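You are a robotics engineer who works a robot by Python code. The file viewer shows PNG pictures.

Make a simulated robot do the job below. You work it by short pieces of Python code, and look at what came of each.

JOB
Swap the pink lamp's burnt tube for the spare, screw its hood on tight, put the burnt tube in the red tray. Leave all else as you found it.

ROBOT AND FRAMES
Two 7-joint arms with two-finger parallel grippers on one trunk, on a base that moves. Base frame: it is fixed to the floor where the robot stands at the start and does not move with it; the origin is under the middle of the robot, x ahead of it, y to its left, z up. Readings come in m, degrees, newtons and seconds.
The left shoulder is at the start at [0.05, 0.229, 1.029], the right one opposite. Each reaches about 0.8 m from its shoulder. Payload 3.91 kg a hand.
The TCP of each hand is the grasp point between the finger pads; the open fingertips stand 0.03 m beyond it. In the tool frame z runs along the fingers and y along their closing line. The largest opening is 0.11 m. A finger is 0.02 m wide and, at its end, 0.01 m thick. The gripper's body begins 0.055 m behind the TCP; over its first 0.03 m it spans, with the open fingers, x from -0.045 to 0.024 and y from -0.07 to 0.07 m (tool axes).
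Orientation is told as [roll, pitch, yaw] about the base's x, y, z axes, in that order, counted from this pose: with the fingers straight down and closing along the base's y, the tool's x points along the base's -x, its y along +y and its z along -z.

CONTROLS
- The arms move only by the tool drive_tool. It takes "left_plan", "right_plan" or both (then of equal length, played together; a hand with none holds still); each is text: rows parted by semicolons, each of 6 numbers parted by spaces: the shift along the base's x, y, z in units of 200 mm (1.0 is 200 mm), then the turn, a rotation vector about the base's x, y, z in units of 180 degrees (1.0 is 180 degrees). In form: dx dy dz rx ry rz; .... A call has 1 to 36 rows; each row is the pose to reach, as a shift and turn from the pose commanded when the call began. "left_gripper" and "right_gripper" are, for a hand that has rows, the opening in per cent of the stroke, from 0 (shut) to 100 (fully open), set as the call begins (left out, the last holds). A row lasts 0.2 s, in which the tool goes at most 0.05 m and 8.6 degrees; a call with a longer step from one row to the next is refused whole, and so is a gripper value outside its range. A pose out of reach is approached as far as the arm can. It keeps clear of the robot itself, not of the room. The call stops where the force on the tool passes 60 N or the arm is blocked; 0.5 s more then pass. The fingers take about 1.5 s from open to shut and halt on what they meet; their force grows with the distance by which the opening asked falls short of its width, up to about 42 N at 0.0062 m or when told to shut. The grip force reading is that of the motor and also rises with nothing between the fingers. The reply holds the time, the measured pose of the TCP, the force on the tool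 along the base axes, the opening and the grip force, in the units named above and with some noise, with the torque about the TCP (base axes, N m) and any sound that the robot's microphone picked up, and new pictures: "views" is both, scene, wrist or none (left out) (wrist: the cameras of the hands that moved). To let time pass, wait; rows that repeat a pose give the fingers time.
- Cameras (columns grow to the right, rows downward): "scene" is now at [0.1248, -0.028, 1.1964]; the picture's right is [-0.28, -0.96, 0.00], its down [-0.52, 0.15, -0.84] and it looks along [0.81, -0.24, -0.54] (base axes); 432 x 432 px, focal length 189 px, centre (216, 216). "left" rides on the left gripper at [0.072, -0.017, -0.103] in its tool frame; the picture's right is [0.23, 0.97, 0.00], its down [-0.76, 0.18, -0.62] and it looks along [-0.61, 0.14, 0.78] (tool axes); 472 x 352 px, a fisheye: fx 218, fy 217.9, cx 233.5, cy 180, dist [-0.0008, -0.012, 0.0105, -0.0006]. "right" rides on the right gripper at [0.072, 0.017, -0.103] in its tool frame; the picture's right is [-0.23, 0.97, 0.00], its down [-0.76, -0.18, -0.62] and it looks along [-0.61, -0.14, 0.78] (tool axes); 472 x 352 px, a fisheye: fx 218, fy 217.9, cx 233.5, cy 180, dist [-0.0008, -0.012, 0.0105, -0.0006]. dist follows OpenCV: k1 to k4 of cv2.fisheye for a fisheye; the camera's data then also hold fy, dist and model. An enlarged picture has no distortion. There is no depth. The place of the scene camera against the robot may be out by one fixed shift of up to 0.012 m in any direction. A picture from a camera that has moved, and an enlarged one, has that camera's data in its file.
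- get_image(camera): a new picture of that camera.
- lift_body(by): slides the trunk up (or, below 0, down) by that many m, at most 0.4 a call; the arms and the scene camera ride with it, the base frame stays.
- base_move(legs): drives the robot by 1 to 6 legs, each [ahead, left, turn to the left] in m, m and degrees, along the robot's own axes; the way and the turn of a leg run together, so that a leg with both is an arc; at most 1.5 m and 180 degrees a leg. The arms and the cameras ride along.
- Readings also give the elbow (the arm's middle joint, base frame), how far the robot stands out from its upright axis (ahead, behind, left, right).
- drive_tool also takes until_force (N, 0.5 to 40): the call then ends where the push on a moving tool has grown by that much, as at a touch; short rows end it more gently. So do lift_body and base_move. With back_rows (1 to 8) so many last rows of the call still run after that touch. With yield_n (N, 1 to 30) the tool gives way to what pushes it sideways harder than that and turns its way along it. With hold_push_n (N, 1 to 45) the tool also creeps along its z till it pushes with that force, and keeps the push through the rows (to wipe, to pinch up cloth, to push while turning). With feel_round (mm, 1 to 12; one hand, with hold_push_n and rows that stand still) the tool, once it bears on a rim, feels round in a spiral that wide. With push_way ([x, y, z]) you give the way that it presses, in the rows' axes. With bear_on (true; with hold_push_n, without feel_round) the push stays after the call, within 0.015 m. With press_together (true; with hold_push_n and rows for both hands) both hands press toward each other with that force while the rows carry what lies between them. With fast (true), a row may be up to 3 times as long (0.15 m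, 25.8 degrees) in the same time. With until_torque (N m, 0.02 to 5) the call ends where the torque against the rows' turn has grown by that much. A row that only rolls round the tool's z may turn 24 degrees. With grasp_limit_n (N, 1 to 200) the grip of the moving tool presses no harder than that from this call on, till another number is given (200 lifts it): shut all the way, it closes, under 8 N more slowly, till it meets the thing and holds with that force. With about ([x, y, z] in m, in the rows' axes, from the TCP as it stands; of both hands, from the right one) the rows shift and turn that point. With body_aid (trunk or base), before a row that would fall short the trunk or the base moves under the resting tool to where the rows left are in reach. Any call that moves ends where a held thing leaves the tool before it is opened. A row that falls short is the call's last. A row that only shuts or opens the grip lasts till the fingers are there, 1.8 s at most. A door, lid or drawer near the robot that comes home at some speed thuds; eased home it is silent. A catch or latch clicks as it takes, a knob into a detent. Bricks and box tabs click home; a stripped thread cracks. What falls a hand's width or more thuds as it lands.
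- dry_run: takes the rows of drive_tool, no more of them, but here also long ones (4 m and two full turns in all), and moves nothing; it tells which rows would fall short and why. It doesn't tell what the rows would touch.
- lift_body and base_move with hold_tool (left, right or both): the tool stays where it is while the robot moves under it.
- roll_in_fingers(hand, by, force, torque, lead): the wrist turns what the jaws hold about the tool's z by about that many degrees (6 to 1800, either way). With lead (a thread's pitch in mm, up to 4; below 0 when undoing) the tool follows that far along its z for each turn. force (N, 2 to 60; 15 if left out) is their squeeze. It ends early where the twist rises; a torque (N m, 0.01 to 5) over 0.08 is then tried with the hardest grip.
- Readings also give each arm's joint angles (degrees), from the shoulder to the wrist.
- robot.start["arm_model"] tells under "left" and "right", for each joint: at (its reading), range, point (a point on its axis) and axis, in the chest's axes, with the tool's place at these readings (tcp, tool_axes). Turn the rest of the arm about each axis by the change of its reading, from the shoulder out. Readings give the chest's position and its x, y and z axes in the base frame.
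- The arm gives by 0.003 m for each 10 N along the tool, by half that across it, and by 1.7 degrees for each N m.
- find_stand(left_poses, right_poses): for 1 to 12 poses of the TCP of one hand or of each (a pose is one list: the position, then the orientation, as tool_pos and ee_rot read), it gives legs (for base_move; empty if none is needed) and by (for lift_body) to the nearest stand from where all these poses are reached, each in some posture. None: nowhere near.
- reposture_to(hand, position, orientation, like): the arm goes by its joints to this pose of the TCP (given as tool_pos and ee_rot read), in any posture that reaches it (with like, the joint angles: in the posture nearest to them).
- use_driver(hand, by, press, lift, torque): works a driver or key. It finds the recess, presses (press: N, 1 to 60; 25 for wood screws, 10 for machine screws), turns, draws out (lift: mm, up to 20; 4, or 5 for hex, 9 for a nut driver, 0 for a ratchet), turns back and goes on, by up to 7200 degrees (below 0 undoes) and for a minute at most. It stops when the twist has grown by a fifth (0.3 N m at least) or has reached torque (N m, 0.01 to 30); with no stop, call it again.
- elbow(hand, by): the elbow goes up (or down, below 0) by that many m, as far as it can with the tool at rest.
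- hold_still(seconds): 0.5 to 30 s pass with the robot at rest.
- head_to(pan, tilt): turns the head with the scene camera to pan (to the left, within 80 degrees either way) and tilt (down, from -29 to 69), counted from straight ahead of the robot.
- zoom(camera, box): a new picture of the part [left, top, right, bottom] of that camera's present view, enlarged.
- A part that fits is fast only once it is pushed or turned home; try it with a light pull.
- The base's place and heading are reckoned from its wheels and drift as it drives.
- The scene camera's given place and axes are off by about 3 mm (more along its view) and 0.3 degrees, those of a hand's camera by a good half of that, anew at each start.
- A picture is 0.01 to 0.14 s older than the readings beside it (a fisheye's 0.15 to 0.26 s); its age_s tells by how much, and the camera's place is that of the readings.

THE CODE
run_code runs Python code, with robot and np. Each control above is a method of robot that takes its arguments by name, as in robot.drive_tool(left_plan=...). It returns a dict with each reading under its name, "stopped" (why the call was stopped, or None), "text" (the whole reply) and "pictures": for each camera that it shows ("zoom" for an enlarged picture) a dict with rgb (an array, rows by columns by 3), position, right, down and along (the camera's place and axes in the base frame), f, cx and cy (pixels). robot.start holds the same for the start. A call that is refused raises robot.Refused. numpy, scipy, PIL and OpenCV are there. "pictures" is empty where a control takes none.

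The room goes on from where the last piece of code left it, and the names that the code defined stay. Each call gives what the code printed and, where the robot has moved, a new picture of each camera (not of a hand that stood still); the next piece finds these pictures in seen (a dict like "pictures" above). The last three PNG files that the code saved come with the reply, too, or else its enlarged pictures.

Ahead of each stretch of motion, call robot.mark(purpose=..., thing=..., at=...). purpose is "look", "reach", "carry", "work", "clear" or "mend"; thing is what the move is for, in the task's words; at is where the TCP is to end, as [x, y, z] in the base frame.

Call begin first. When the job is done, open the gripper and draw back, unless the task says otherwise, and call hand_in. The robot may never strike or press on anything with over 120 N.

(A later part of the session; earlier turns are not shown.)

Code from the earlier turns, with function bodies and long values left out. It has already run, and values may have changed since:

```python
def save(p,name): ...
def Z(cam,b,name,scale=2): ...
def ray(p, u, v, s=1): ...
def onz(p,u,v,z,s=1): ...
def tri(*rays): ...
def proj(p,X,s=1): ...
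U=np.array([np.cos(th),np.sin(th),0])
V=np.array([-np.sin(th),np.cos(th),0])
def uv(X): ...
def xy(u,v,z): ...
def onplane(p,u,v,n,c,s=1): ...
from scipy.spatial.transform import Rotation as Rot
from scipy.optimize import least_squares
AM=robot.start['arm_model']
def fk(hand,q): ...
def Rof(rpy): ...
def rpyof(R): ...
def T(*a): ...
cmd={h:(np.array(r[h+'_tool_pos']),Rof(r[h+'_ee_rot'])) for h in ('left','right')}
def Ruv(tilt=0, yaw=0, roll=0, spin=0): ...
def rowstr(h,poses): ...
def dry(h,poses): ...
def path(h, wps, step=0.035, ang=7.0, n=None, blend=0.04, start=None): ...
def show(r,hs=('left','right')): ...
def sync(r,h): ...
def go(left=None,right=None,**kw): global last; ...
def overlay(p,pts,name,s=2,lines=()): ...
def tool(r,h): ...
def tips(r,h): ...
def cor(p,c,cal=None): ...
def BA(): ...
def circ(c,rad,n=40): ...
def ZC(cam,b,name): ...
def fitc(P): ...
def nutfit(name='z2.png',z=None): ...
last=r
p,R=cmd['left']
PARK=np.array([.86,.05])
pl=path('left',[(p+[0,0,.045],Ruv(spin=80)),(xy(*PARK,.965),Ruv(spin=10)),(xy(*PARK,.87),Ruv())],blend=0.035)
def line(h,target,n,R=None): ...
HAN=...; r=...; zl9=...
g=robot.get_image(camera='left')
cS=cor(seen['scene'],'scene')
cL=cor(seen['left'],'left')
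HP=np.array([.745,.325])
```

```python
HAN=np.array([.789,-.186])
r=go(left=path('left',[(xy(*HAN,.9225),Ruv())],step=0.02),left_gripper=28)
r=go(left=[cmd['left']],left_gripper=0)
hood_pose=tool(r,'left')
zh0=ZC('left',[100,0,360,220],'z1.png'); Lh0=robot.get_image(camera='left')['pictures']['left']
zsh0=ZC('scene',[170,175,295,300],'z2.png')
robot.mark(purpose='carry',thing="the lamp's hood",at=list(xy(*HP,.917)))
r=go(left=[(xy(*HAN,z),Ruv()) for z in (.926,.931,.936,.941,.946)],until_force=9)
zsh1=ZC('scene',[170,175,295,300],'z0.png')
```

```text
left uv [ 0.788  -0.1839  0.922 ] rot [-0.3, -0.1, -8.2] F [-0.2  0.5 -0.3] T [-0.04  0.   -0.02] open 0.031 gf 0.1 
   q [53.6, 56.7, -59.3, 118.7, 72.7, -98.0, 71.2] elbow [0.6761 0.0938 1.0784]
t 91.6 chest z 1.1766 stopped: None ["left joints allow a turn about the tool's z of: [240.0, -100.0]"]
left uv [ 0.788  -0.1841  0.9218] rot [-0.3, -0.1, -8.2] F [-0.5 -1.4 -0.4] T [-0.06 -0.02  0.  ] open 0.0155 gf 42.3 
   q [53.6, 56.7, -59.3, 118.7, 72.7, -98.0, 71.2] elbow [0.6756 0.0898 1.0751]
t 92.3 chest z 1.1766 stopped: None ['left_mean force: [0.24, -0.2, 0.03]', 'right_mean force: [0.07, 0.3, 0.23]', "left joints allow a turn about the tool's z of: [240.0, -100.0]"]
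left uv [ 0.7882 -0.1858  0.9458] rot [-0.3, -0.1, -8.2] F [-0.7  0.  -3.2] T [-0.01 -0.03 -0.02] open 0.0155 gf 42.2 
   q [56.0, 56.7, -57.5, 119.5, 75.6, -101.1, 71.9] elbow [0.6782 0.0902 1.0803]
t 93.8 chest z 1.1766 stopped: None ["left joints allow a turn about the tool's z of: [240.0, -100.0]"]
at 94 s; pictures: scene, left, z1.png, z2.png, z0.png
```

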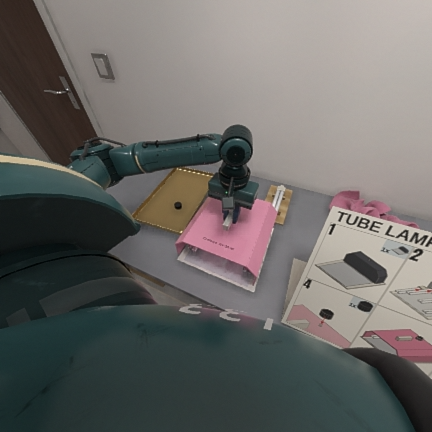

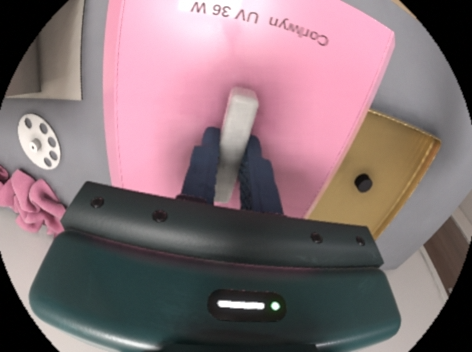

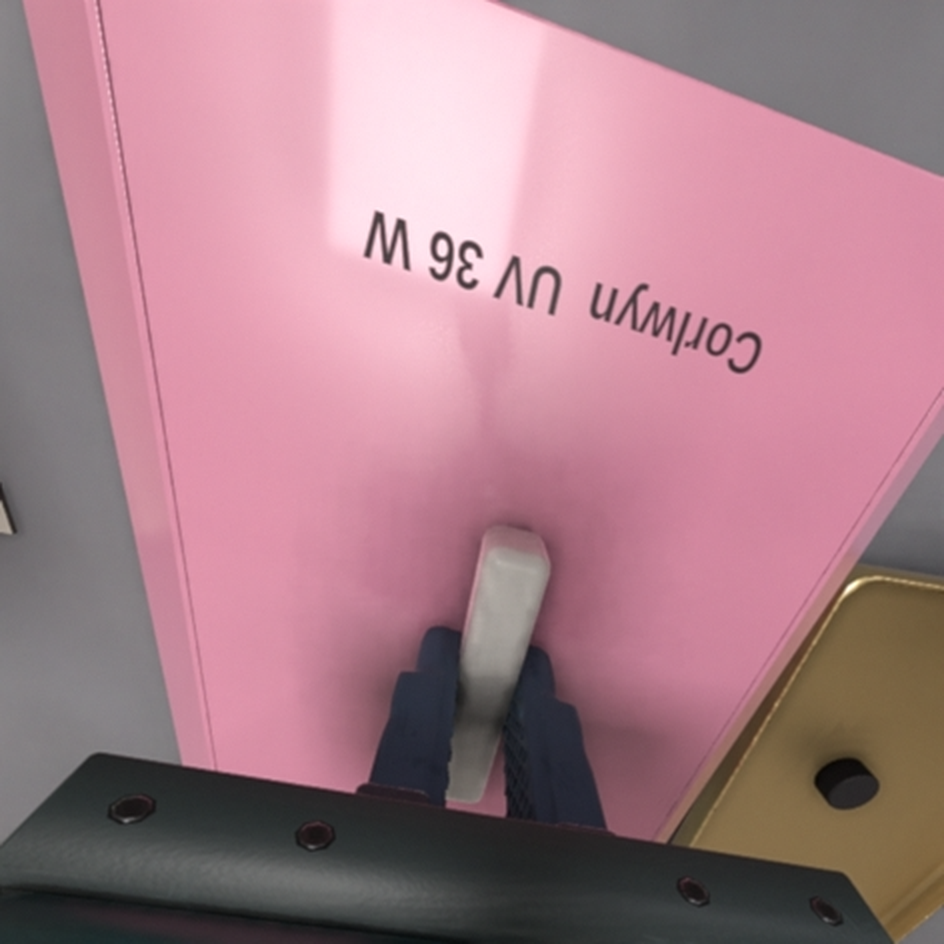

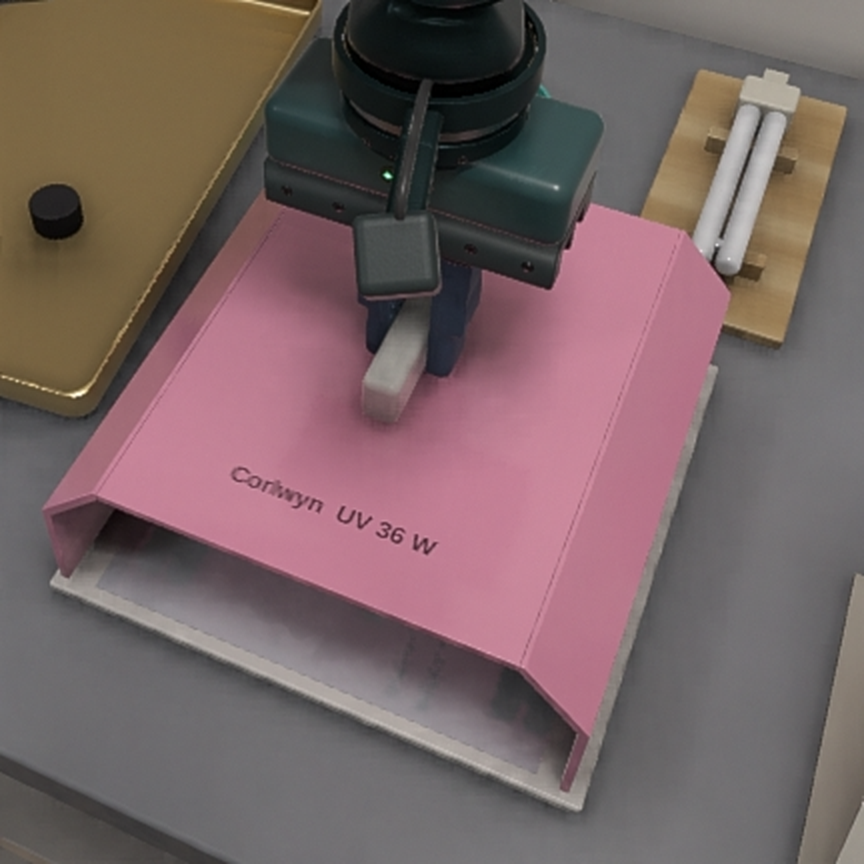

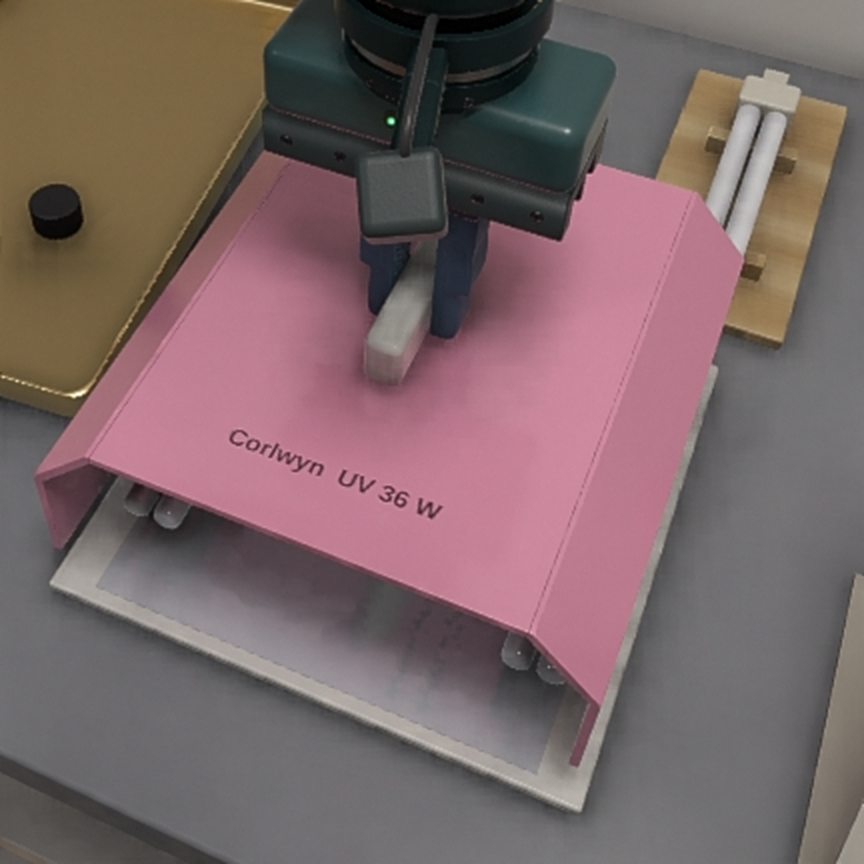

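```python
pl=path('left',[(xy(*HAN,1.06),Ruv()),(xy(.78,.1,1.05),Ruv()),(xy(*HP,1.02),Ruv()),(xy(*HP,.95),Ruv())],step=0.03,blend=0.035)
print(len(pl)); d=dry('left',pl); print(d)
if 'every row' in d:
    r=go(left=pl)
    zs10=ZC('scene',[170,175,295,300],'z0.png')
    zs10b=ZC('scene',[205,190,285,270],'z1.png')
```

```text
25
every row is in reach
left uv [0.7445 0.3273 0.949 ] rot [-0.3, -0.1, -8.2] F [-0.2 -1.  -3.9] T [-0.01 -0.02 -0.01] open 0.0155 gf 41.6 
   q [71.5, 106.7, -87.3, 70.8, 100.3, -77.6, -21.2] elbow [0.4771 0.2043 1.2002]
t 99.4 chest z 1.1768 stopped: None ["left joints allow a turn about the tool's z of: [150.0, -190.0]"]
at 99 s; pictures: scene, left, z0.png, z1.png
```

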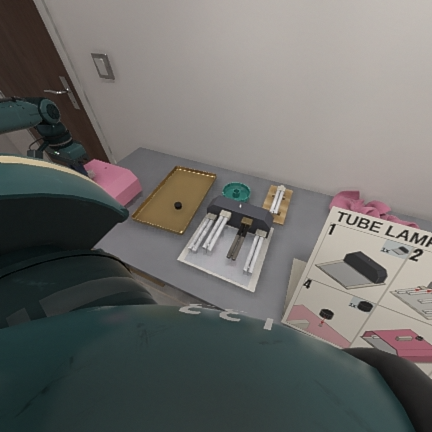

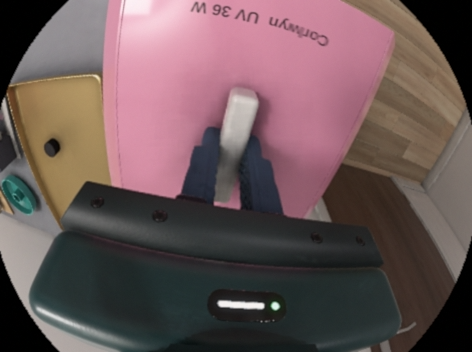

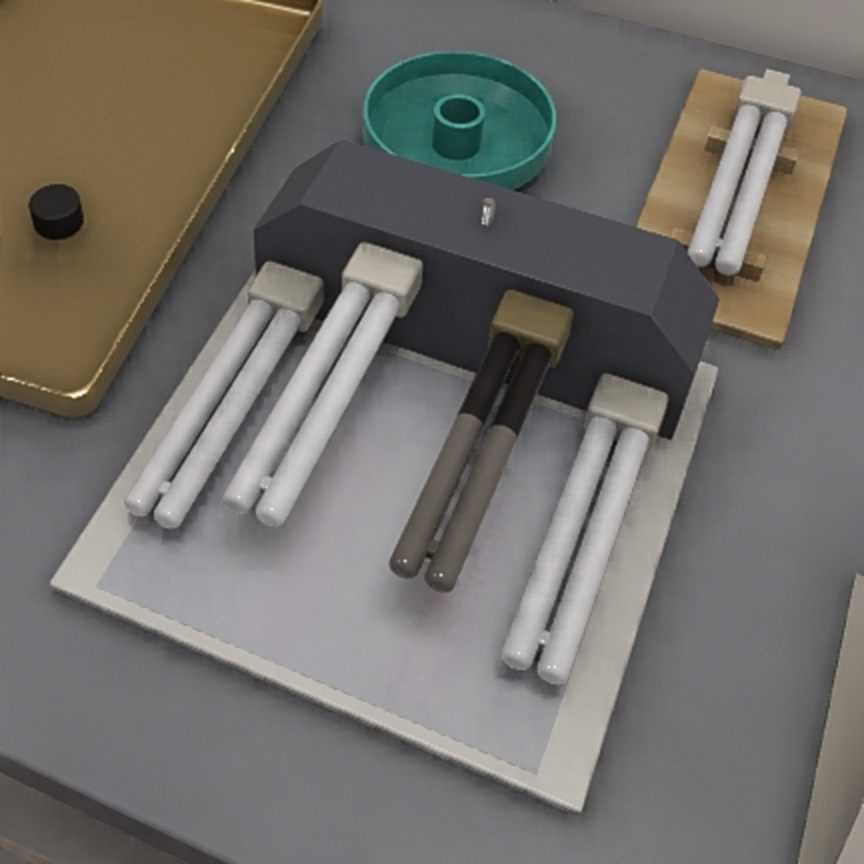

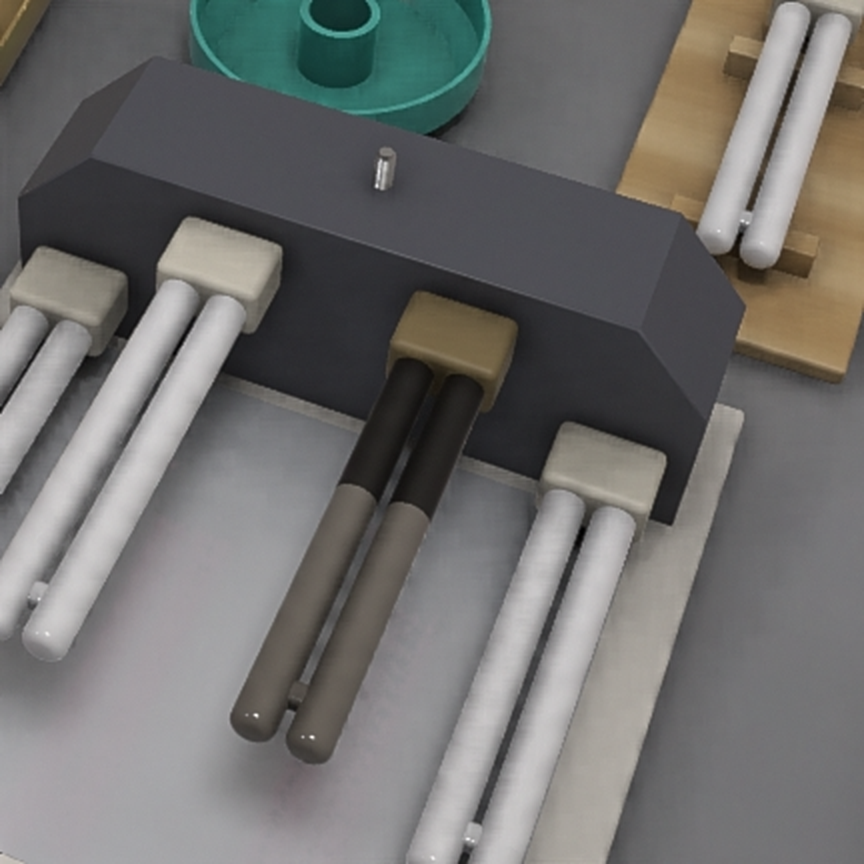

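```python
r=go(left=[(xy(*HP,z),Ruv()) for z in (.945,.94,.935,.93,.926,.923,.921,.919,.917,.915,.913,.911,.909,.907)],until_force=4.5)
hood_park=tool(r,'left')
if r['stopped']:
    robot.mark(purpose='clear',thing="the lamp's hood",at=list(xy(*HP,.98)))
    r=go(left=[cmd['left']],left_gripper=32)
zr10=ZC('right',[395,45,460,125],'z0.png')
print('housing top')
for px in [(93,156),(156,56),(678,213),(640,331)]: print(uv(onz(zs10b,*px,.886,2)))
print('housing foot',uv(onz(zs10b,672,525,.803,2)),uv(onz(zs10b,230,374,.803,2)))
uf=0.8515
for px in [(93,156),(640,331),(700,415),(19,197),(672,525),(416,290),(518,320),(186,215),(283,244),(565,421),(667,454),(40,246),(127,274)]: print(px,uv(onplane(zs10b,*px,U,uf,2)))
```

```text
left uv [0.7441 0.3278 0.9152] rot [-0.2, -0.1, -8.2] F [-0.1  0.3 -1.3] T [ 0.09 -0.08  0.  ] open 0.0155 gf 42.1 
   q [70.4, 105.0, -93.1, 69.5, 103.1, -71.3, -22.0] elbow [0.4863 0.2064 1.1929]
t 102.5 chest z 1.1767 stopped: stopped in row 13 (left hand): the force on the tool changed by as much as was asked; the commanded pose now lies on the row's line, as far along as the tool got ["left joints allow a turn about the tool's z of: [150.0, -190.0]", "stopped in row 13 (left hand): the force on the tool changed by as much as was asked; the commanded pose now lies on the row's line, as far along as the tool got"]
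left uv [0.7455 0.3245 0.9142] rot [-0.2, -0.2, -8.2] F [-0.7  0.   0.5] T [-0.03 -0.01 -0.02] open 0.0356 gf 0.0 
   q [70.4, 105.1, -93.1, 69.9, 103.0, -71.1, -21.8] elbow [0.4861 0.2029 1.1964]
t 103.0 chest z 1.1768 stopped: None ['left_mean force: [-0.34, 0.18, -0.56]', 'right_mean force: [0.38, 0.1, 0.24]', "left joints allow a turn about the tool's z of: [150.0, -190.0]"]
housing top
[ 0.8535 -0.1024  0.886 ]
[ 0.9025 -0.1018  0.886 ]
[ 0.9025 -0.2688  0.886 ]
[ 0.8531 -0.2702  0.886 ]
housing foot [ 0.8566 -0.2956  0.803 ] [ 0.8564 -0.1496  0.803 ]
(93, 156) [ 0.8515 -0.1033  0.8882]
(640, 331) [ 0.8515 -0.2702  0.8878]
(700, 415) [ 0.8515 -0.2927  0.8619]
(19, 197) [ 0.8515 -0.0776  0.8598]
(672, 525) [ 0.8515 -0.2955  0.8095]
(416, 290) [ 0.8515 -0.2064  0.8754]
(518, 320) [ 0.8515 -0.2369  0.8766]
(186, 215) [ 0.8515 -0.1339  0.8758]
(283, 244) [ 0.8515 -0.165   0.8767]
(565, 421) [ 0.8515 -0.2569  0.8403]
(667, 454) [ 0.8515 -0.2875  0.8407]
(40, 246) [ 0.8515 -0.0844  0.8402]
(127, 274) [ 0.8515 -0.1148  0.8407]
at 103 s; pictures: scene, left, z0.png
```

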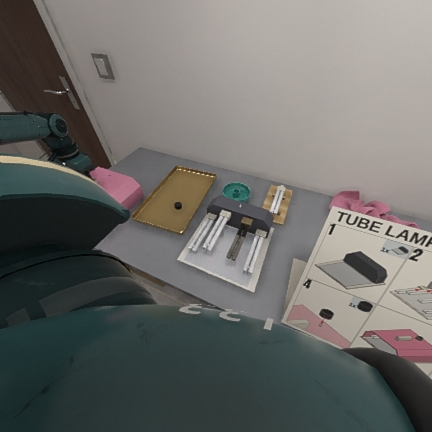

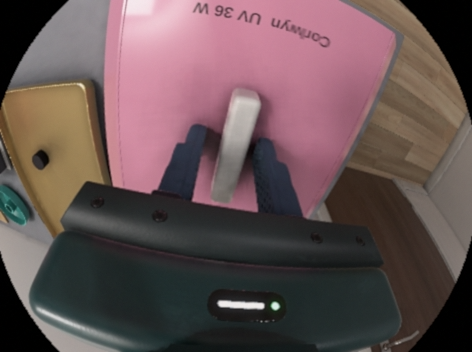

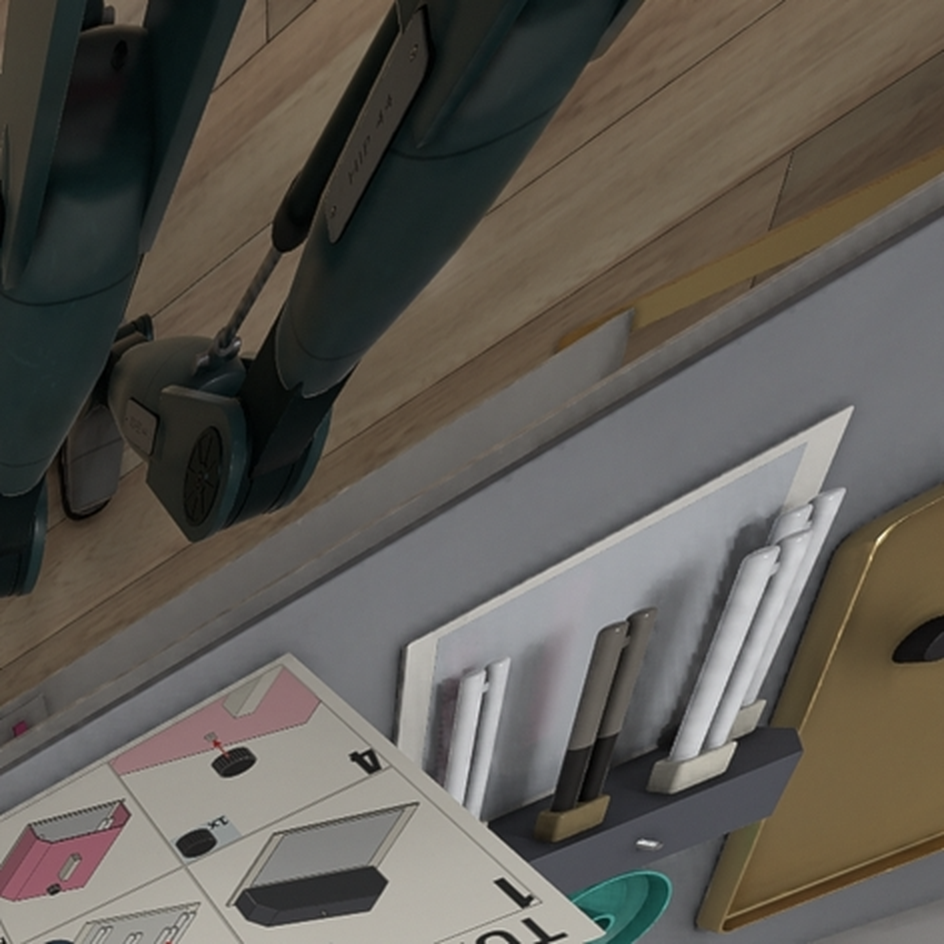

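```python
RLh=Ruv(roll=-30,spin=-90); PLh=xy(.878,-.097,.883)
TR=12; RR=Ruv(TR); PLUG=xy(.841,-.222,.8635); PR=PLUG-0.021*RR[:,2]
wl=[(xy(*HP,1.0),Ruv()),(PLh-0.13*RLh[:,2],RLh),(PLh-0.055*RLh[:,2],RLh)]
wr=[(xy(.66,-.45,1.17),Ruv(5,yaw=-6)),(xy(.75,-.25,1.06),RR),(PR-0.075*RR[:,2],RR)]
n=max(len(path('left',wl)),len(path('right',wr)))
pl=path('left',wl,n=n,blend=0.04); pr=path('right',wr,n=n,blend=0.08)
print(n,robot.dry_run(left_plan=rowstr('left',pl+[(PLh,RLh)]),right_plan=rowstr('right',pr+[(PR,RR)]))['text'])
for (a,_),(b,_) in zip(pl,pr): print(uv(a),uv(b))
```

```text
22 right hand would fall short: row 10, 11, 12, 13, 14, 15, 16, 17, 18, 19, 20, 21, 22, 23 (row 10: joint 2 at its end (1 is at the shoulder); short by 0.026 m and 1.0 degrees; no clear posture reaches the last pose from here; it does with the base 0.1 m ahead and 0.0 to the left; it does with the tool turned by [15.0, -2.0, 3.0] degrees about the base axes; with body_aid the robot looks for a place from which the rows are in reach)
[0.7443 0.3273 0.9302] [ 0.5446 -0.7374  1.247 ]
[0.7446 0.3263 0.9601] [ 0.5568 -0.707   1.2389]
[0.7464 0.3212 0.9844] [ 0.569  -0.6766  1.2307]
[0.7513 0.308  0.9973] [ 0.5812 -0.6462  1.2226]
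[0.7592 0.287  0.9995] [ 0.5934 -0.6158  1.2144]
[0.7676 0.2642 0.9992] [ 0.6056 -0.5853  1.2063]
[0.7761 0.2414 0.999 ] [ 0.6179 -0.5549  1.1981]
[0.7846 0.2186 0.9987] [ 0.6301 -0.5245  1.19  ]
[0.7931 0.1958 0.9984] [ 0.6423 -0.4943  1.1812]
[0.8016 0.173  0.9981] [ 0.6546 -0.4648  1.1709]
[0.8101 0.1502 0.9978] [ 0.6669 -0.4358  1.1592]
[0.8186 0.1275 0.9976] [ 0.6792 -0.4075  1.146 ]
[0.8271 0.1047 0.9973] [ 0.6916 -0.3798  1.1314]
[0.8356 0.0819 0.997 ] [ 0.704  -0.3522  1.1162]
[0.8441 0.0591 0.9967] [ 0.7164 -0.3247  1.1011]
[0.8526 0.0363 0.9964] [ 0.7288 -0.2973  1.0859]
[0.861  0.0135 0.9961] [ 0.7423 -0.2733  1.0686]
[ 0.8694 -0.0092  0.9955] [ 0.7575 -0.2547  1.0482]
[ 0.8754 -0.0296  0.9875] [ 0.7744 -0.2415  1.0246]
[ 0.8779 -0.0469  0.9692] [ 0.7929 -0.2331  0.998 ]
[ 0.878  -0.062   0.9436] [ 0.8117 -0.2257  0.971 ]
[ 0.878  -0.0695  0.9306] [ 0.821  -0.222   0.9574]
at 103 s; pictures: scene
```

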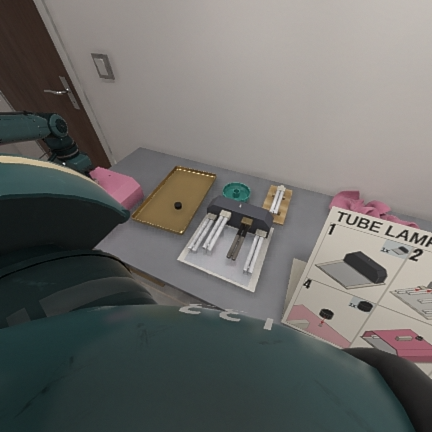

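```python
TL=25; RT=Ruv(TL)
PT0=xy(.8415,-.222,.857)-0.03*RT[:,2]
def brace(t,yw,c):
    R=Ruv(t,yaw=yw); return c-0.03*R[:,2]-0.01*R[:,0],R
wl=[(xy(*HP,1.0),Ruv()),(PT0+[0,0,.12],RT),(PT0+[0,0,.055],RT)]
print(dry('left',path('left',wl)+[(PT0,RT),(PT0-0.03*U,RT)]))
for t,yw,v in [(40,30,-.255),(35,30,-.255),(35,40,-.245),(30,35,-.255),(40,45,-.235)]:
    PB,RB=brace(t,yw,xy(.678,v,.803))
    wr=[(xy(.62,-.5,1.10),Ruv(10,yaw=5)),(PB+[0,0,.13],Ruv(t-8,yaw=yw)),(PB+[0,0,.025],RB)]
    pr=path('right',wr,blend=0.06)
    print(t,yw,len(pr),dry('right',pr+[(PB,RB)]))
```

```text
every row is in reach
40 30 21 right hand would fall short: row 11, 12, 13, 14, 15, 16, 17, 18, 19, 20, 21, 22 (row 11: joint 1, 2 at its end (1 is at the shoulder); short by 0.007 m and 1.0 degrees; another posture of the arm reaches the last pose; with body_aid the robot looks for a place from which the rows are in reach)
35 30 21 right hand would fall short: row 11, 12, 13, 14, 15, 16, 17, 18, 19, 20, 21, 22 (row 11: joint 1, 2 at its end (1 is at the shoulder); short by 0.009 m and 1.0 degrees; another posture of the arm reaches the last pose; with body_aid the robot looks for a place from which the rows are in reach)
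35 40 21 right hand would fall short: row 11, 12, 13, 14, 15, 16, 17, 18, 19, 20, 21, 22 (row 11: joint 1, 2 at its end (1 is at the shoulder); short by 0.012 m and 2.0 degrees; another posture of the arm reaches the last pose; with body_aid the robot looks for a place from which the rows are in reach)
30 35 21 right hand would fall short: row 11, 12, 13, 14, 15, 16, 17, 18, 19, 20, 21, 22 (row 11: joint 1, 2 at its end (1 is at the shoulder); short by 0.012 m and 1.0 degrees; another posture of the arm reaches the last pose; with body_aid the robot looks for a place from which the rows are in reach)
40 45 22 right hand would fall short: row 12, 13, 14, 15, 16, 17, 18, 19, 20, 21, 22, 23 (row 12: joint 1, 2 at its end (1 is at the shoulder); short by 0.03 m and 5.0 degrees; another posture of the arm reaches the last pose; with body_aid the robot looks for a place from which the rows are in reach)
at 103 s; pictures: scene
```

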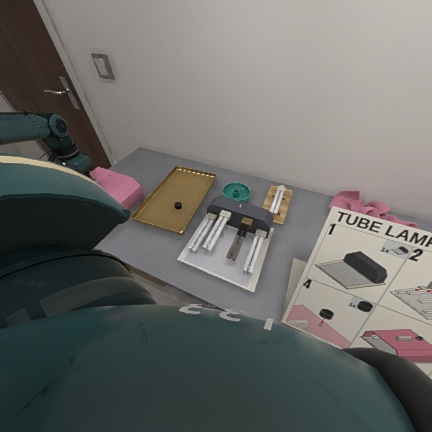

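```python
def chest(r): return np.array(r['chest position']),np.array(r['chest axes']).T
def ik(h,p,R,q0,ez=None,w=1e-4):
    c,C=chest(last); pc=C.T@(p-c); Rc=C.T@R; rg=np.array(AM[h]['range']); q0=np.clip(q0,rg[:,0]+.1,rg[:,1]-.1)
    def res(q):
        t,Rt,pts=fk(h,q); o=list(t-pc)+list(0.2*Rot.from_matrix(Rt@Rc.T).as_rotvec())+list(w*np.radians(q-q0))
        if ez is not None: o.append(0.05*((c+C@pts[3])[2]-ez))
        return o
    s=least_squares(res,q0,bounds=(rg[:,0],rg[:,1])); t,Rt,pts=fk(h,s.x)
    return s.x,np.linalg.norm(s.fun[:6]),pts
PB,RB=brace(40,30,xy(.678,-.255,.803))
c,C=chest(last)
q=np.array([60,50,-50,110,-60,80,-100.])
for ez in (0.95,1.0,1.05,1.1,1.15,1.2,1.25):
    q,e,pts=ik('right',PB,RB,q,ez); print(ez,q.round(0),round(e,4),uv(c+C@pts[3]),pts[5])
print('start')
q=np.array(last['right_joint angles'])
for ez in (1.32,1.25,1.2,1.15,1.1):
    q,e,pts=ik('right',*cmd['right'],q,ez); print(ez,q.round(0),round(e,4),uv(c+C@pts[3]),pts[5])
for wr in ([(xy(.57,-.66,1.0),Ruv(25,yaw=-5)),(xy(.62,-.42,.93),Ruv(30,yaw=20)),(PB+[0,0,.04],RB)],
           [(xy(.60,-.62,1.08),Ruv(30,yaw=0)),(xy(.64,-.38,.98),Ruv(35,yaw=25)),(PB+[0,0,.04],RB)],
           [(xy(.58,-.55,1.05),Ruv(30,yaw=30)),(xy(.63,-.36,.96),Ruv(35,yaw=40)),(PB+[0,0,.04],RB)]):
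    pr=path('right',wr,blend=0.06); print(len(pr),dry('right',pr+[(PB,RB)]))
```

```text
0.95 [  59.    4. -106.  111. -164.   73. -106.] 0.0008 [ 0.5834 -0.62    1.0102] [ 0.2103  0.0488 -0.1982]
1.0 [  59.    4. -107.  111. -164.   72. -105.] 0.0002 [ 0.5854 -0.6196  1.0131] [ 0.2098  0.0486 -0.1987]
1.05 [  67.    1. -113.  111. -161.   70.  -96.] 0.0 [ 0.6082 -0.6102  1.05  ] [ 0.2097  0.0485 -0.1988]
1.1 [  77.   -4. -121.  111. -158.   66.  -84.] 0.0 [ 0.6301 -0.5882  1.1   ] [ 0.2097  0.0485 -0.1988]
1.15 [  87.  -11. -129.  111. -156.   61.  -71.] 0.0 [ 0.6416 -0.5554  1.15  ] [ 0.2097  0.0485 -0.1988]
1.2 [  97.  -20. -135.  111. -155.   55.  -57.] 0.0 [ 0.64   -0.5091  1.2   ] [ 0.2097  0.0485 -0.1988]
1.25 [ 101.  -23. -137.  111. -155.   53.  -52.] 0.0001 [ 0.6362 -0.4927  1.2144] [ 0.2098  0.0484 -0.1987]
start
1.32 [   1.  115.   34.  107.  -53.  111. -148.] 0.0 [ 0.27   -0.8132  1.32  ] [ 0.3056 -0.3722  0.2643]
1.25 [  -6.  112.   43.  107.  -55.  115. -145.] 0.0002 [ 0.2804 -0.8235  1.3036] [ 0.3054 -0.3723  0.2641]
1.2 [  -6.  112.   43.  107.  -55.  115. -145.] 0.0004 [ 0.2804 -0.8236  1.3032] [ 0.3053 -0.3724  0.264 ]
1.15 [  -6.  112.   43.  107.  -55.  115. -145.] 0.0006 [ 0.2804 -0.8238  1.3029] [ 0.3051 -0.3725  0.2639]
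1.1 [  -6.  112.   43.  107.  -55.  115. -145.] 0.0008 [ 0.2804 -0.8239  1.3026] [ 0.305  -0.3726  0.2638]
22 right hand would fall short: row 7, 8, 9, 10, 11, 12, 13, 14, 15, 16, 17, 18, 19, 20, 21, 22, 23 (row 7: joint 4 at its end (1 is at the shoulder); short by 0.017 m and 2.0 degrees; another posture of the arm reaches the last pose; with body_aid the robot looks for a place from which the rows are in reach)
20 right hand would fall short: row 7, 8, 9, 10, 11, 12, 13, 14, 15, 16, 17, 18, 19, 20, 21 (row 7: joint 4 at its end (1 is at the shoulder); short by 0.034 m and 5.0 degrees; another posture of the arm reaches the last pose; with body_aid the robot looks for a place from which the rows are in reach)
20 right hand would fall short: row 7, 8, 9, 10, 11, 12, 13, 14, 15, 16, 17, 18, 19, 20, 21 (row 7: joint 4 at its end (1 is at the shoulder); short by 0.02 m and 4.0 degrees; another posture of the arm reaches the last pose; with body_aid the robot looks for a place from which the rows are in reach)
at 103 s; pictures: scene
```

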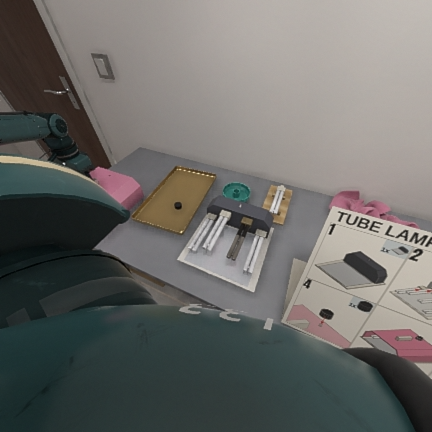

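```python
cands=[[(xy(.60,-.70,1.0),Ruv(0,yaw=-10)),(xy(.63,-.45,.95),Ruv(0,yaw=0)),(xy(.655,-.31,.92),Ruv(20,yaw=15)),(PB+[0,0,.04],RB)],
       [(xy(.62,-.64,1.05),Ruv(0,yaw=-10)),(xy(.64,-.42,.97),Ruv(3,yaw=0)),(xy(.66,-.31,.92),Ruv(22,yaw=15)),(PB+[0,0,.04],RB)],
       [(xy(.64,-.56,1.08),Ruv(0,yaw=-5)),(xy(.66,-.32,.94),Ruv(18,yaw=12)),(PB+[0,0,.04],RB)]]
for wr in cands:
    pr=path('right',wr,blend=0.08); print(len(pr),dry('right',pr+[(PB,RB)]))
    q=np.array(last['right_joint angles'])
    for i,(p_,R_) in enumerate(pr):
        q,e,pts=ik('right',p_,R_,q)
        if i%3==0 or i==len(pr)-1: print('  ',q.round(0),round(e,4),uv(c+C@pts[3]))
```

```text
24 right hand would fall short: row 15, 16, 17, 18, 19, 20, 21, 22, 23, 24, 25 (row 15: joint 1, 2 at its end (1 is at the shoulder); short by 0.036 m and 1.0 degrees; another posture of the arm reaches the last pose; with body_aid the robot looks for a place from which the rows are in reach)
   [   1.  115.   32.  110.  -54.  109. -148.] 0.0 [ 0.27   -0.8153  1.3161]
   [  -4.  114.   22.  121.  -60.   92. -145.] 0.0 [ 0.2812 -0.8216  1.308 ]
   [ -20.  119.   20.  127.  -69.   72. -141.] 0.0 [ 0.3268 -0.821   1.3186]
   [ -37.  133.   27.  131.  -73.   57. -129.] 0.0 [ 0.4096 -0.798   1.3392]
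   [ -53.  146.   46.  131.  -79.   56. -110.] 0.0 [ 0.5016 -0.7596  1.3239]
   [ -66.  147.   60.  133.  -88.   55. -103.] 0.0494 [ 0.5303 -0.7619  1.2773]
   [ -66.  147.   58.  138. -109.   41.  -99.] 0.1186 [ 0.5303 -0.7622  1.2766]
   [ -66.  147.   52.  139. -135.   30.  -94.] 0.1674 [ 0.5301 -0.7633  1.2747]
   [ -66.  147.   48.  139. -151.   25.  -89.] 0.1884 [ 0.5299 -0.7639  1.2737]
22 right hand would fall short: row 13, 14, 15, 16, 17, 18, 19, 20, 21, 22, 23 (row 13: joint 1, 2 at its end (1 is at the shoulder); short by 0.027 m and 1.0 degrees; another posture of the arm reaches the last pose; with body_aid the robot looks for a place from which the rows are in reach)
   [   1.  116.   32.  110.  -53.  108. -147.] 0.0 [ 0.271  -0.8126  1.3215]
   [  -7.  122.   26.  121.  -54.   87. -143.] 0.0 [ 0.2971 -0.8033  1.3451]
   [ -23.  131.   30.  127.  -59.   68. -135.] 0.0 [ 0.3667 -0.7893  1.3652]
   [ -40.  144.   41.  130.  -66.   57. -120.] 0.0 [ 0.4536 -0.7598  1.3652]
   [ -66.  147.   67.  130.  -83.   66. -101.] 0.0183 [ 0.5302 -0.7609  1.2795]
   [-66. 147.  62. 136. -99.  48. -99.] 0.0901 [ 0.5303 -0.7616  1.2779]
   [ -66.  147.   54.  139. -126.   34.  -95.] 0.152 [ 0.5302 -0.7628  1.2755]
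   [ -66.  147.   48.  139. -151.   25.  -89.] 0.1884 [ 0.5299 -0.7639  1.2737]
21 right hand would fall short: row 12, 13, 14, 15, 16, 17, 18, 19, 20, 21, 22 (row 12: joint 1, 2 at its end (1 is at the shoulder); short by 0.033 m and 3.0 degrees; another posture of the arm reaches the last pose; with body_aid the robot looks for a place from which the rows are in reach)
   [   0.  116.   33.  110.  -52.  108. -147.] 0.0 [ 0.2729 -0.8118  1.3238]
   [  -7.  128.   29.  121.  -47.   86. -143.] 0.0 [ 0.3058 -0.7834  1.3738]
   [ -19.  145.   32.  125.  -44.   65. -140.] 0.0 [ 0.3815 -0.7347  1.4176]
   [ -46.  147.   58.  127.  -66.   64. -115.] 0.0 [ 0.483  -0.7502  1.3544]
   [ -66.  147.   70.  133.  -90.   61. -102.] 0.042 [ 0.5301 -0.7605  1.2807]
   [ -66.  147.   62.  137. -107.   44.  -99.] 0.1147 [ 0.5303 -0.7616  1.2779]
   [ -66.  147.   52.  139. -135.   30.  -94.] 0.1641 [ 0.5301 -0.7631  1.2749]
   [ -66.  147.   48.  139. -151.   25.  -89.] 0.1884 [ 0.5299 -0.7639  1.2737]
at 103 s; pictures: scene
```

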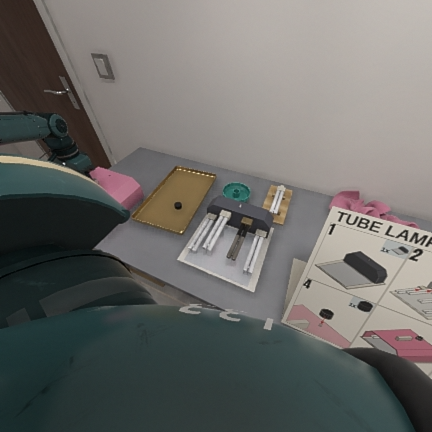

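```python
def card_dist(X):
    x=uv(X); a=np.array([.634,.798]); b=np.array([.780,1.064]); p=np.array([x[0],x[2]])
    t=np.clip((p-a)@(b-a)/((b-a)@(b-a)),0,1); dv=max(x[1]+.385,-.80-x[1],0)
    return np.hypot(np.linalg.norm(p-a-t*(b-a)),dv)
def spheres(h,q):
    c,C=chest(last); t,Rt,pts=fk(h,q); P=c+pts@C.T; t=c+C@t; Rt=C@Rt; S=[]
    for a in np.linspace(0,1,6): S+=[(P[1]+(P[3]-P[1])*a,.07),(P[3]+(P[5]-P[3])*a,.055)]
    for y in (-.05,0,.05): S+=[(t+Rt@[-.01,y,-.09],.045)]
    S+=[(t+Rt@[0,0,.02],.02),(t+Rt@[0,0,-.02],.025),(t+Rt@[.083,0,-.115],.03),(t+Rt@[0,0,-.14],.05)]
    return S,t,Rt,P
def clear(h,q):
    S,t,Rt,P=spheres(h,q); return min(card_dist(x)-r_ for x,r_ in S)
q0=np.array(last['right_joint angles'])
for tgt,Rt_,ez in [(xy(.64,-.45,1.0),Ruv(0),1.17),(xy(.62,-.58,1.0),Ruv(0,yaw=-5),1.17),(xy(.655,-.31,.95),Ruv(20,yaw=15),1.12)]:
    q1,e,pts=ik('right',tgt,Rt_,np.array([70,45,-70,120,-100,90,-90.]),ez); print('target',q1.round(0),round(e,4),uv(c+C@pts[3]))
    for a in np.linspace(0,1,7):
        q=q0+(q1-q0)*a; S_,t,Rt,P=spheres('right',q); print('  ',uv(t),rpyof(Rt).round(0),round(clear('right',q),3))
```

```text
target [ 88.  27. -86. 124. -89.  94. -99.] 0.0 [ 0.5719 -0.7422  1.17  ]
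   [ 0.5398 -0.7512  1.2517] [  0.  -0. -24.] 0.273
   [ 0.5339 -0.7838  1.1812] [ 10.   2. -36.] 0.242
   [ 0.5615 -0.7637  1.109 ] [ 18.   7. -40.] 0.183
   [ 0.6074 -0.6968  1.059 ] [ 22.  10. -35.] 0.12
   [ 0.6437 -0.6027  1.0351] [ 21.  10. -27.] 0.077
   [ 0.6526 -0.5103  1.0213] [ 13.   6. -17.] 0.063
   [ 0.64 -0.45  1.  ] [ 0. -0. -8.] 0.062
target [  87.   55.  -84.  131.  -89.   94. -115.] 0.0 [ 0.4544 -0.8302  1.17  ]
   [ 0.5398 -0.7512  1.2517] [  0.  -0. -24.] 0.273
   [ 0.5279 -0.7826  1.1926] [  5.   1. -34.] 0.253
   [ 0.5382 -0.7787  1.1291] [ 10.   3. -38.] 0.213
   [ 0.5658 -0.7429  1.076 ] [ 13.   5. -36.] 0.164
   [ 0.5961 -0.6863  1.0401] [ 13.   5. -30.] 0.12
   [ 0.6156 -0.6256  1.0175] [  8.   3. -22.] 0.093
   [ 0.62 -0.58  1.  ] [ -0.  -0. -13.] 0.08
target [  80.    3.  -93.  119. -121.   91.  -95.] 0.0 [ 0.6268 -0.6254  1.12  ]
   [ 0.5398 -0.7512  1.2517] [  0.  -0. -24.] 0.273
   [ 0.543  -0.7987  1.1557] [ 10.   2. -39.] 0.221
   [ 0.5867 -0.7693  1.056 ] [ 17.   7. -43.] 0.135
   [ 0.6498 -0.672   0.9917] [ 20.   9. -37.] 0.05
   [ 0.6927 -0.5369  0.9699] [ 19.   5. -26.] 0.002
   [ 0.6911 -0.4041  0.9661] [ 12.  -6. -12.] -0.001
   [ 0.655 -0.31   0.95 ] [  0. -20.   7.] 0.061
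at 103 s; pictures: none, as the robot has not moved
```

```python
tail=[(xy(.63,-.45,.95),Ruv(0,yaw=0)),(xy(.655,-.31,.92),Ruv(20,yaw=15)),(PB+[0,0,.04],RB)]
for head in ([(xy(.55,-.76,.95),Ruv(0,yaw=-15))],[(xy(.54,-.76,.97),Ruv(0,yaw=-15,roll=25)),(xy(.6,-.6,.93),Ruv(0,yaw=-8,roll=20))],[(xy(.56,-.72,.9),Ruv(10,yaw=-15))],[(xy(.58,-.9,1.0),Ruv(10,yaw=-15)),(xy(.61,-.7,.92),Ruv(0,yaw=-10))]):
    pr=path('right',head+tail,blend=0.08,step=.042); print(len(pr),dry('right',pr+[(PB,RB)])[:170])
```

```text
23 every row is in reach
23 every row is in reach
24 every row is in reach
27 every row is in reach
at 103 s; pictures: scene
```

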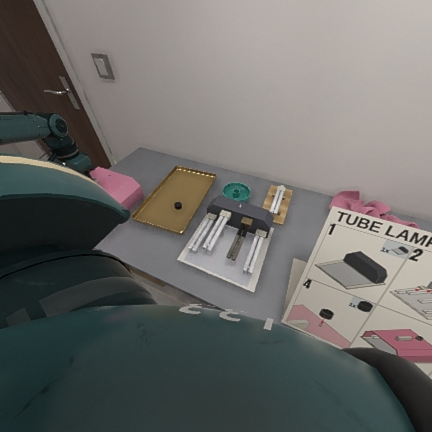

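```python
wr=[(xy(.55,-.76,.95),Ruv(0,yaw=-15)),(xy(.625,-.45,.95),Ruv(0,yaw=0)),(xy(.648,-.31,.92),Ruv(20,yaw=15)),(PB+[0,0,.035]-0.005*U,RB)]
pr=path('right',wr,blend=0.08,step=.038); n=len(pr)
pl=path('left',[(xy(*HP,1.01),Ruv()),(PT0+[0,0,.125]+0.02*V,RT),(PT0+[0,0,.05],RT)],n=n,blend=0.05)
d=robot.dry_run(left_plan=rowstr('left',pl+[(PT0,RT)]),right_plan=rowstr('right',pr+[(PB,RB)]))['text']; print(n,d)
if 'every row' in d:
    robot.mark(purpose='reach',thing="the burnt tube (left hand) and the lamp's base (right hand, to steady it)",at=list(PT0))
    r=go(left=pl,right=pr,left_gripper=44,right_gripper=0)
    zl11=ZC('left',[140,30,330,200],'z0.png')
    zr11raw=Z('right',[150,50,330,210],'z1.png'); zr11=cor(zr11raw,'right'); overlay(zr11,[],'z1.png',lines=tips(r,'right'))
    zs11=ZC('scene',[170,175,310,315],'z2.png')
```

```text
25 right hand would fall short: row 16, 17, 18, 19, 20, 21, 22, 23, 24, 25, 26 (row 16: joint 1, 2 at its end (1 is at the shoulder); short by 0.021 m and 1.0 degrees; another posture of the arm reaches the last pose; with body_aid the robot looks for a place from which the rows are in reach)
at 103 s; pictures: scene
```

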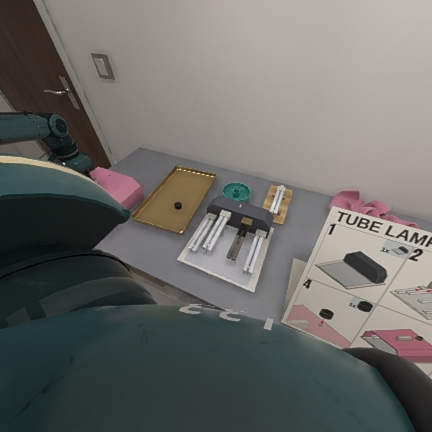

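```python
tail=[(xy(.62,-.45,.94),Ruv(0,yaw=0)),(xy(.648,-.31,.92),Ruv(20,yaw=15)),(PB+[0,0,.035]-0.005*U,RB)]
heads=[[(xy(.54,-.76,.97),Ruv(0,yaw=-15,roll=25)),(xy(.6,-.6,.93),Ruv(0,yaw=-8,roll=20))],[(xy(.56,-.72,.9),Ruv(10,yaw=-15))],[(xy(.56,-.76,.95),Ruv(15,yaw=-15)),(xy(.61,-.62,.9),Ruv(10,yaw=-8))],[(xy(.58,-.9,1.0),Ruv(10,yaw=-15)),(xy(.61,-.7,.92),Ruv(0,yaw=-10))]]
for head in heads:
    o=[]
    for st in (.034,.038,.042):
        pr=path('right',head+tail,blend=0.08,step=st); n=len(pr)
        pl=path('left',[(xy(*HP,1.01),Ruv()),(PT0+[0,0,.125]+0.02*V,RT),(PT0+[0,0,.05],RT)],n=n,blend=0.05)
        o.append((n,robot.dry_run(left_plan=rowstr('left',pl+[(PT0,RT)]),right_plan=rowstr('right',pr+[(PB,RB)]))['text'][:42]))
    print(o)
```

```text
[(27, 'every row is in reach'), (25, 'every row is in reach'), (23, 'every row is in reach')]
[(28, 'every row is in reach'), (26, 'every row is in reach'), (24, 'every row is in reach')]
[(28, 'every row is in reach'), (26, 'every row is in reach'), (24, 'every row is in reach')]
[(32, 'every row is in reach'), (29, 'every row is in reach'), (27, 'every row is in reach')]
at 103 s; pictures: scene
```

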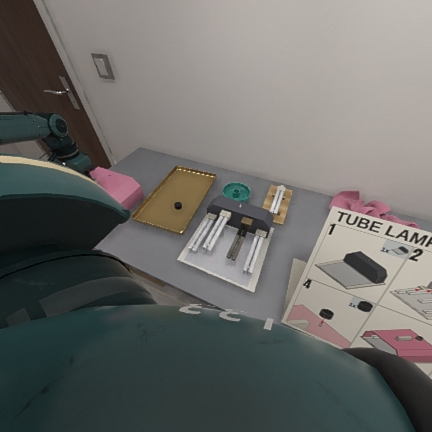

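```python
pr=path('right',heads[2]+tail,blend=0.08,step=.038); n=len(pr)
pl=path('left',[(xy(*HP,1.01),Ruv()),(PT0+[0,0,.125]+0.02*V,RT),(PT0+[0,0,.05],RT)],n=n,blend=0.05)
robot.mark(purpose='reach',thing="the burnt tube (left hand) and the lamp's base (right hand, to steady it)",at=list(PT0))
r=go(left=pl,right=pr,left_gripper=44,right_gripper=0)
zl11=ZC('left',[140,30,330,200],'z0.png')
zr11raw=Z('right',[150,50,330,210],'z1.png'); zr11=cor(zr11raw,'right'); overlay(zr11,[],'z1.png',lines=tips(r,'right'))
zs11=ZC('scene',[170,175,310,315],'z2.png')
```

```text
left uv [ 0.8286 -0.224   0.9346] rot [-0.1, -25.2, -8.1] F [ 0.1 -0.2 -0.1] T [-0.02 -0.01 -0.02] open 0.0483 gf 0.0 
   q [67.9, 54.0, -79.4, 123.9, 50.2, -88.5, 84.5] elbow [0.7018 0.0748 1.107 ]
right uv [ 0.6651 -0.2596  0.868 ] rot [-0.3, -40.1, 22.3] F [ 0.8  0.4 -0.3] T [ 0.02 -0.04 -0.01] open 0.0 gf 32.6 
   q [65.4, 2.2, -106.5, 115.6, -158.9, 75.7, -101.6] elbow [ 0.6018 -0.6163  1.0427]
t 108.7 chest z 1.1771 stopped: None ["left joints allow a turn about the tool's z of: [270.0, -120.0]", "right joints allow a turn about the tool's z of: [280.0, -120.0]"]
at 109 s; pictures: scene, right, left, z0.png, z1.png, z2.png
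```

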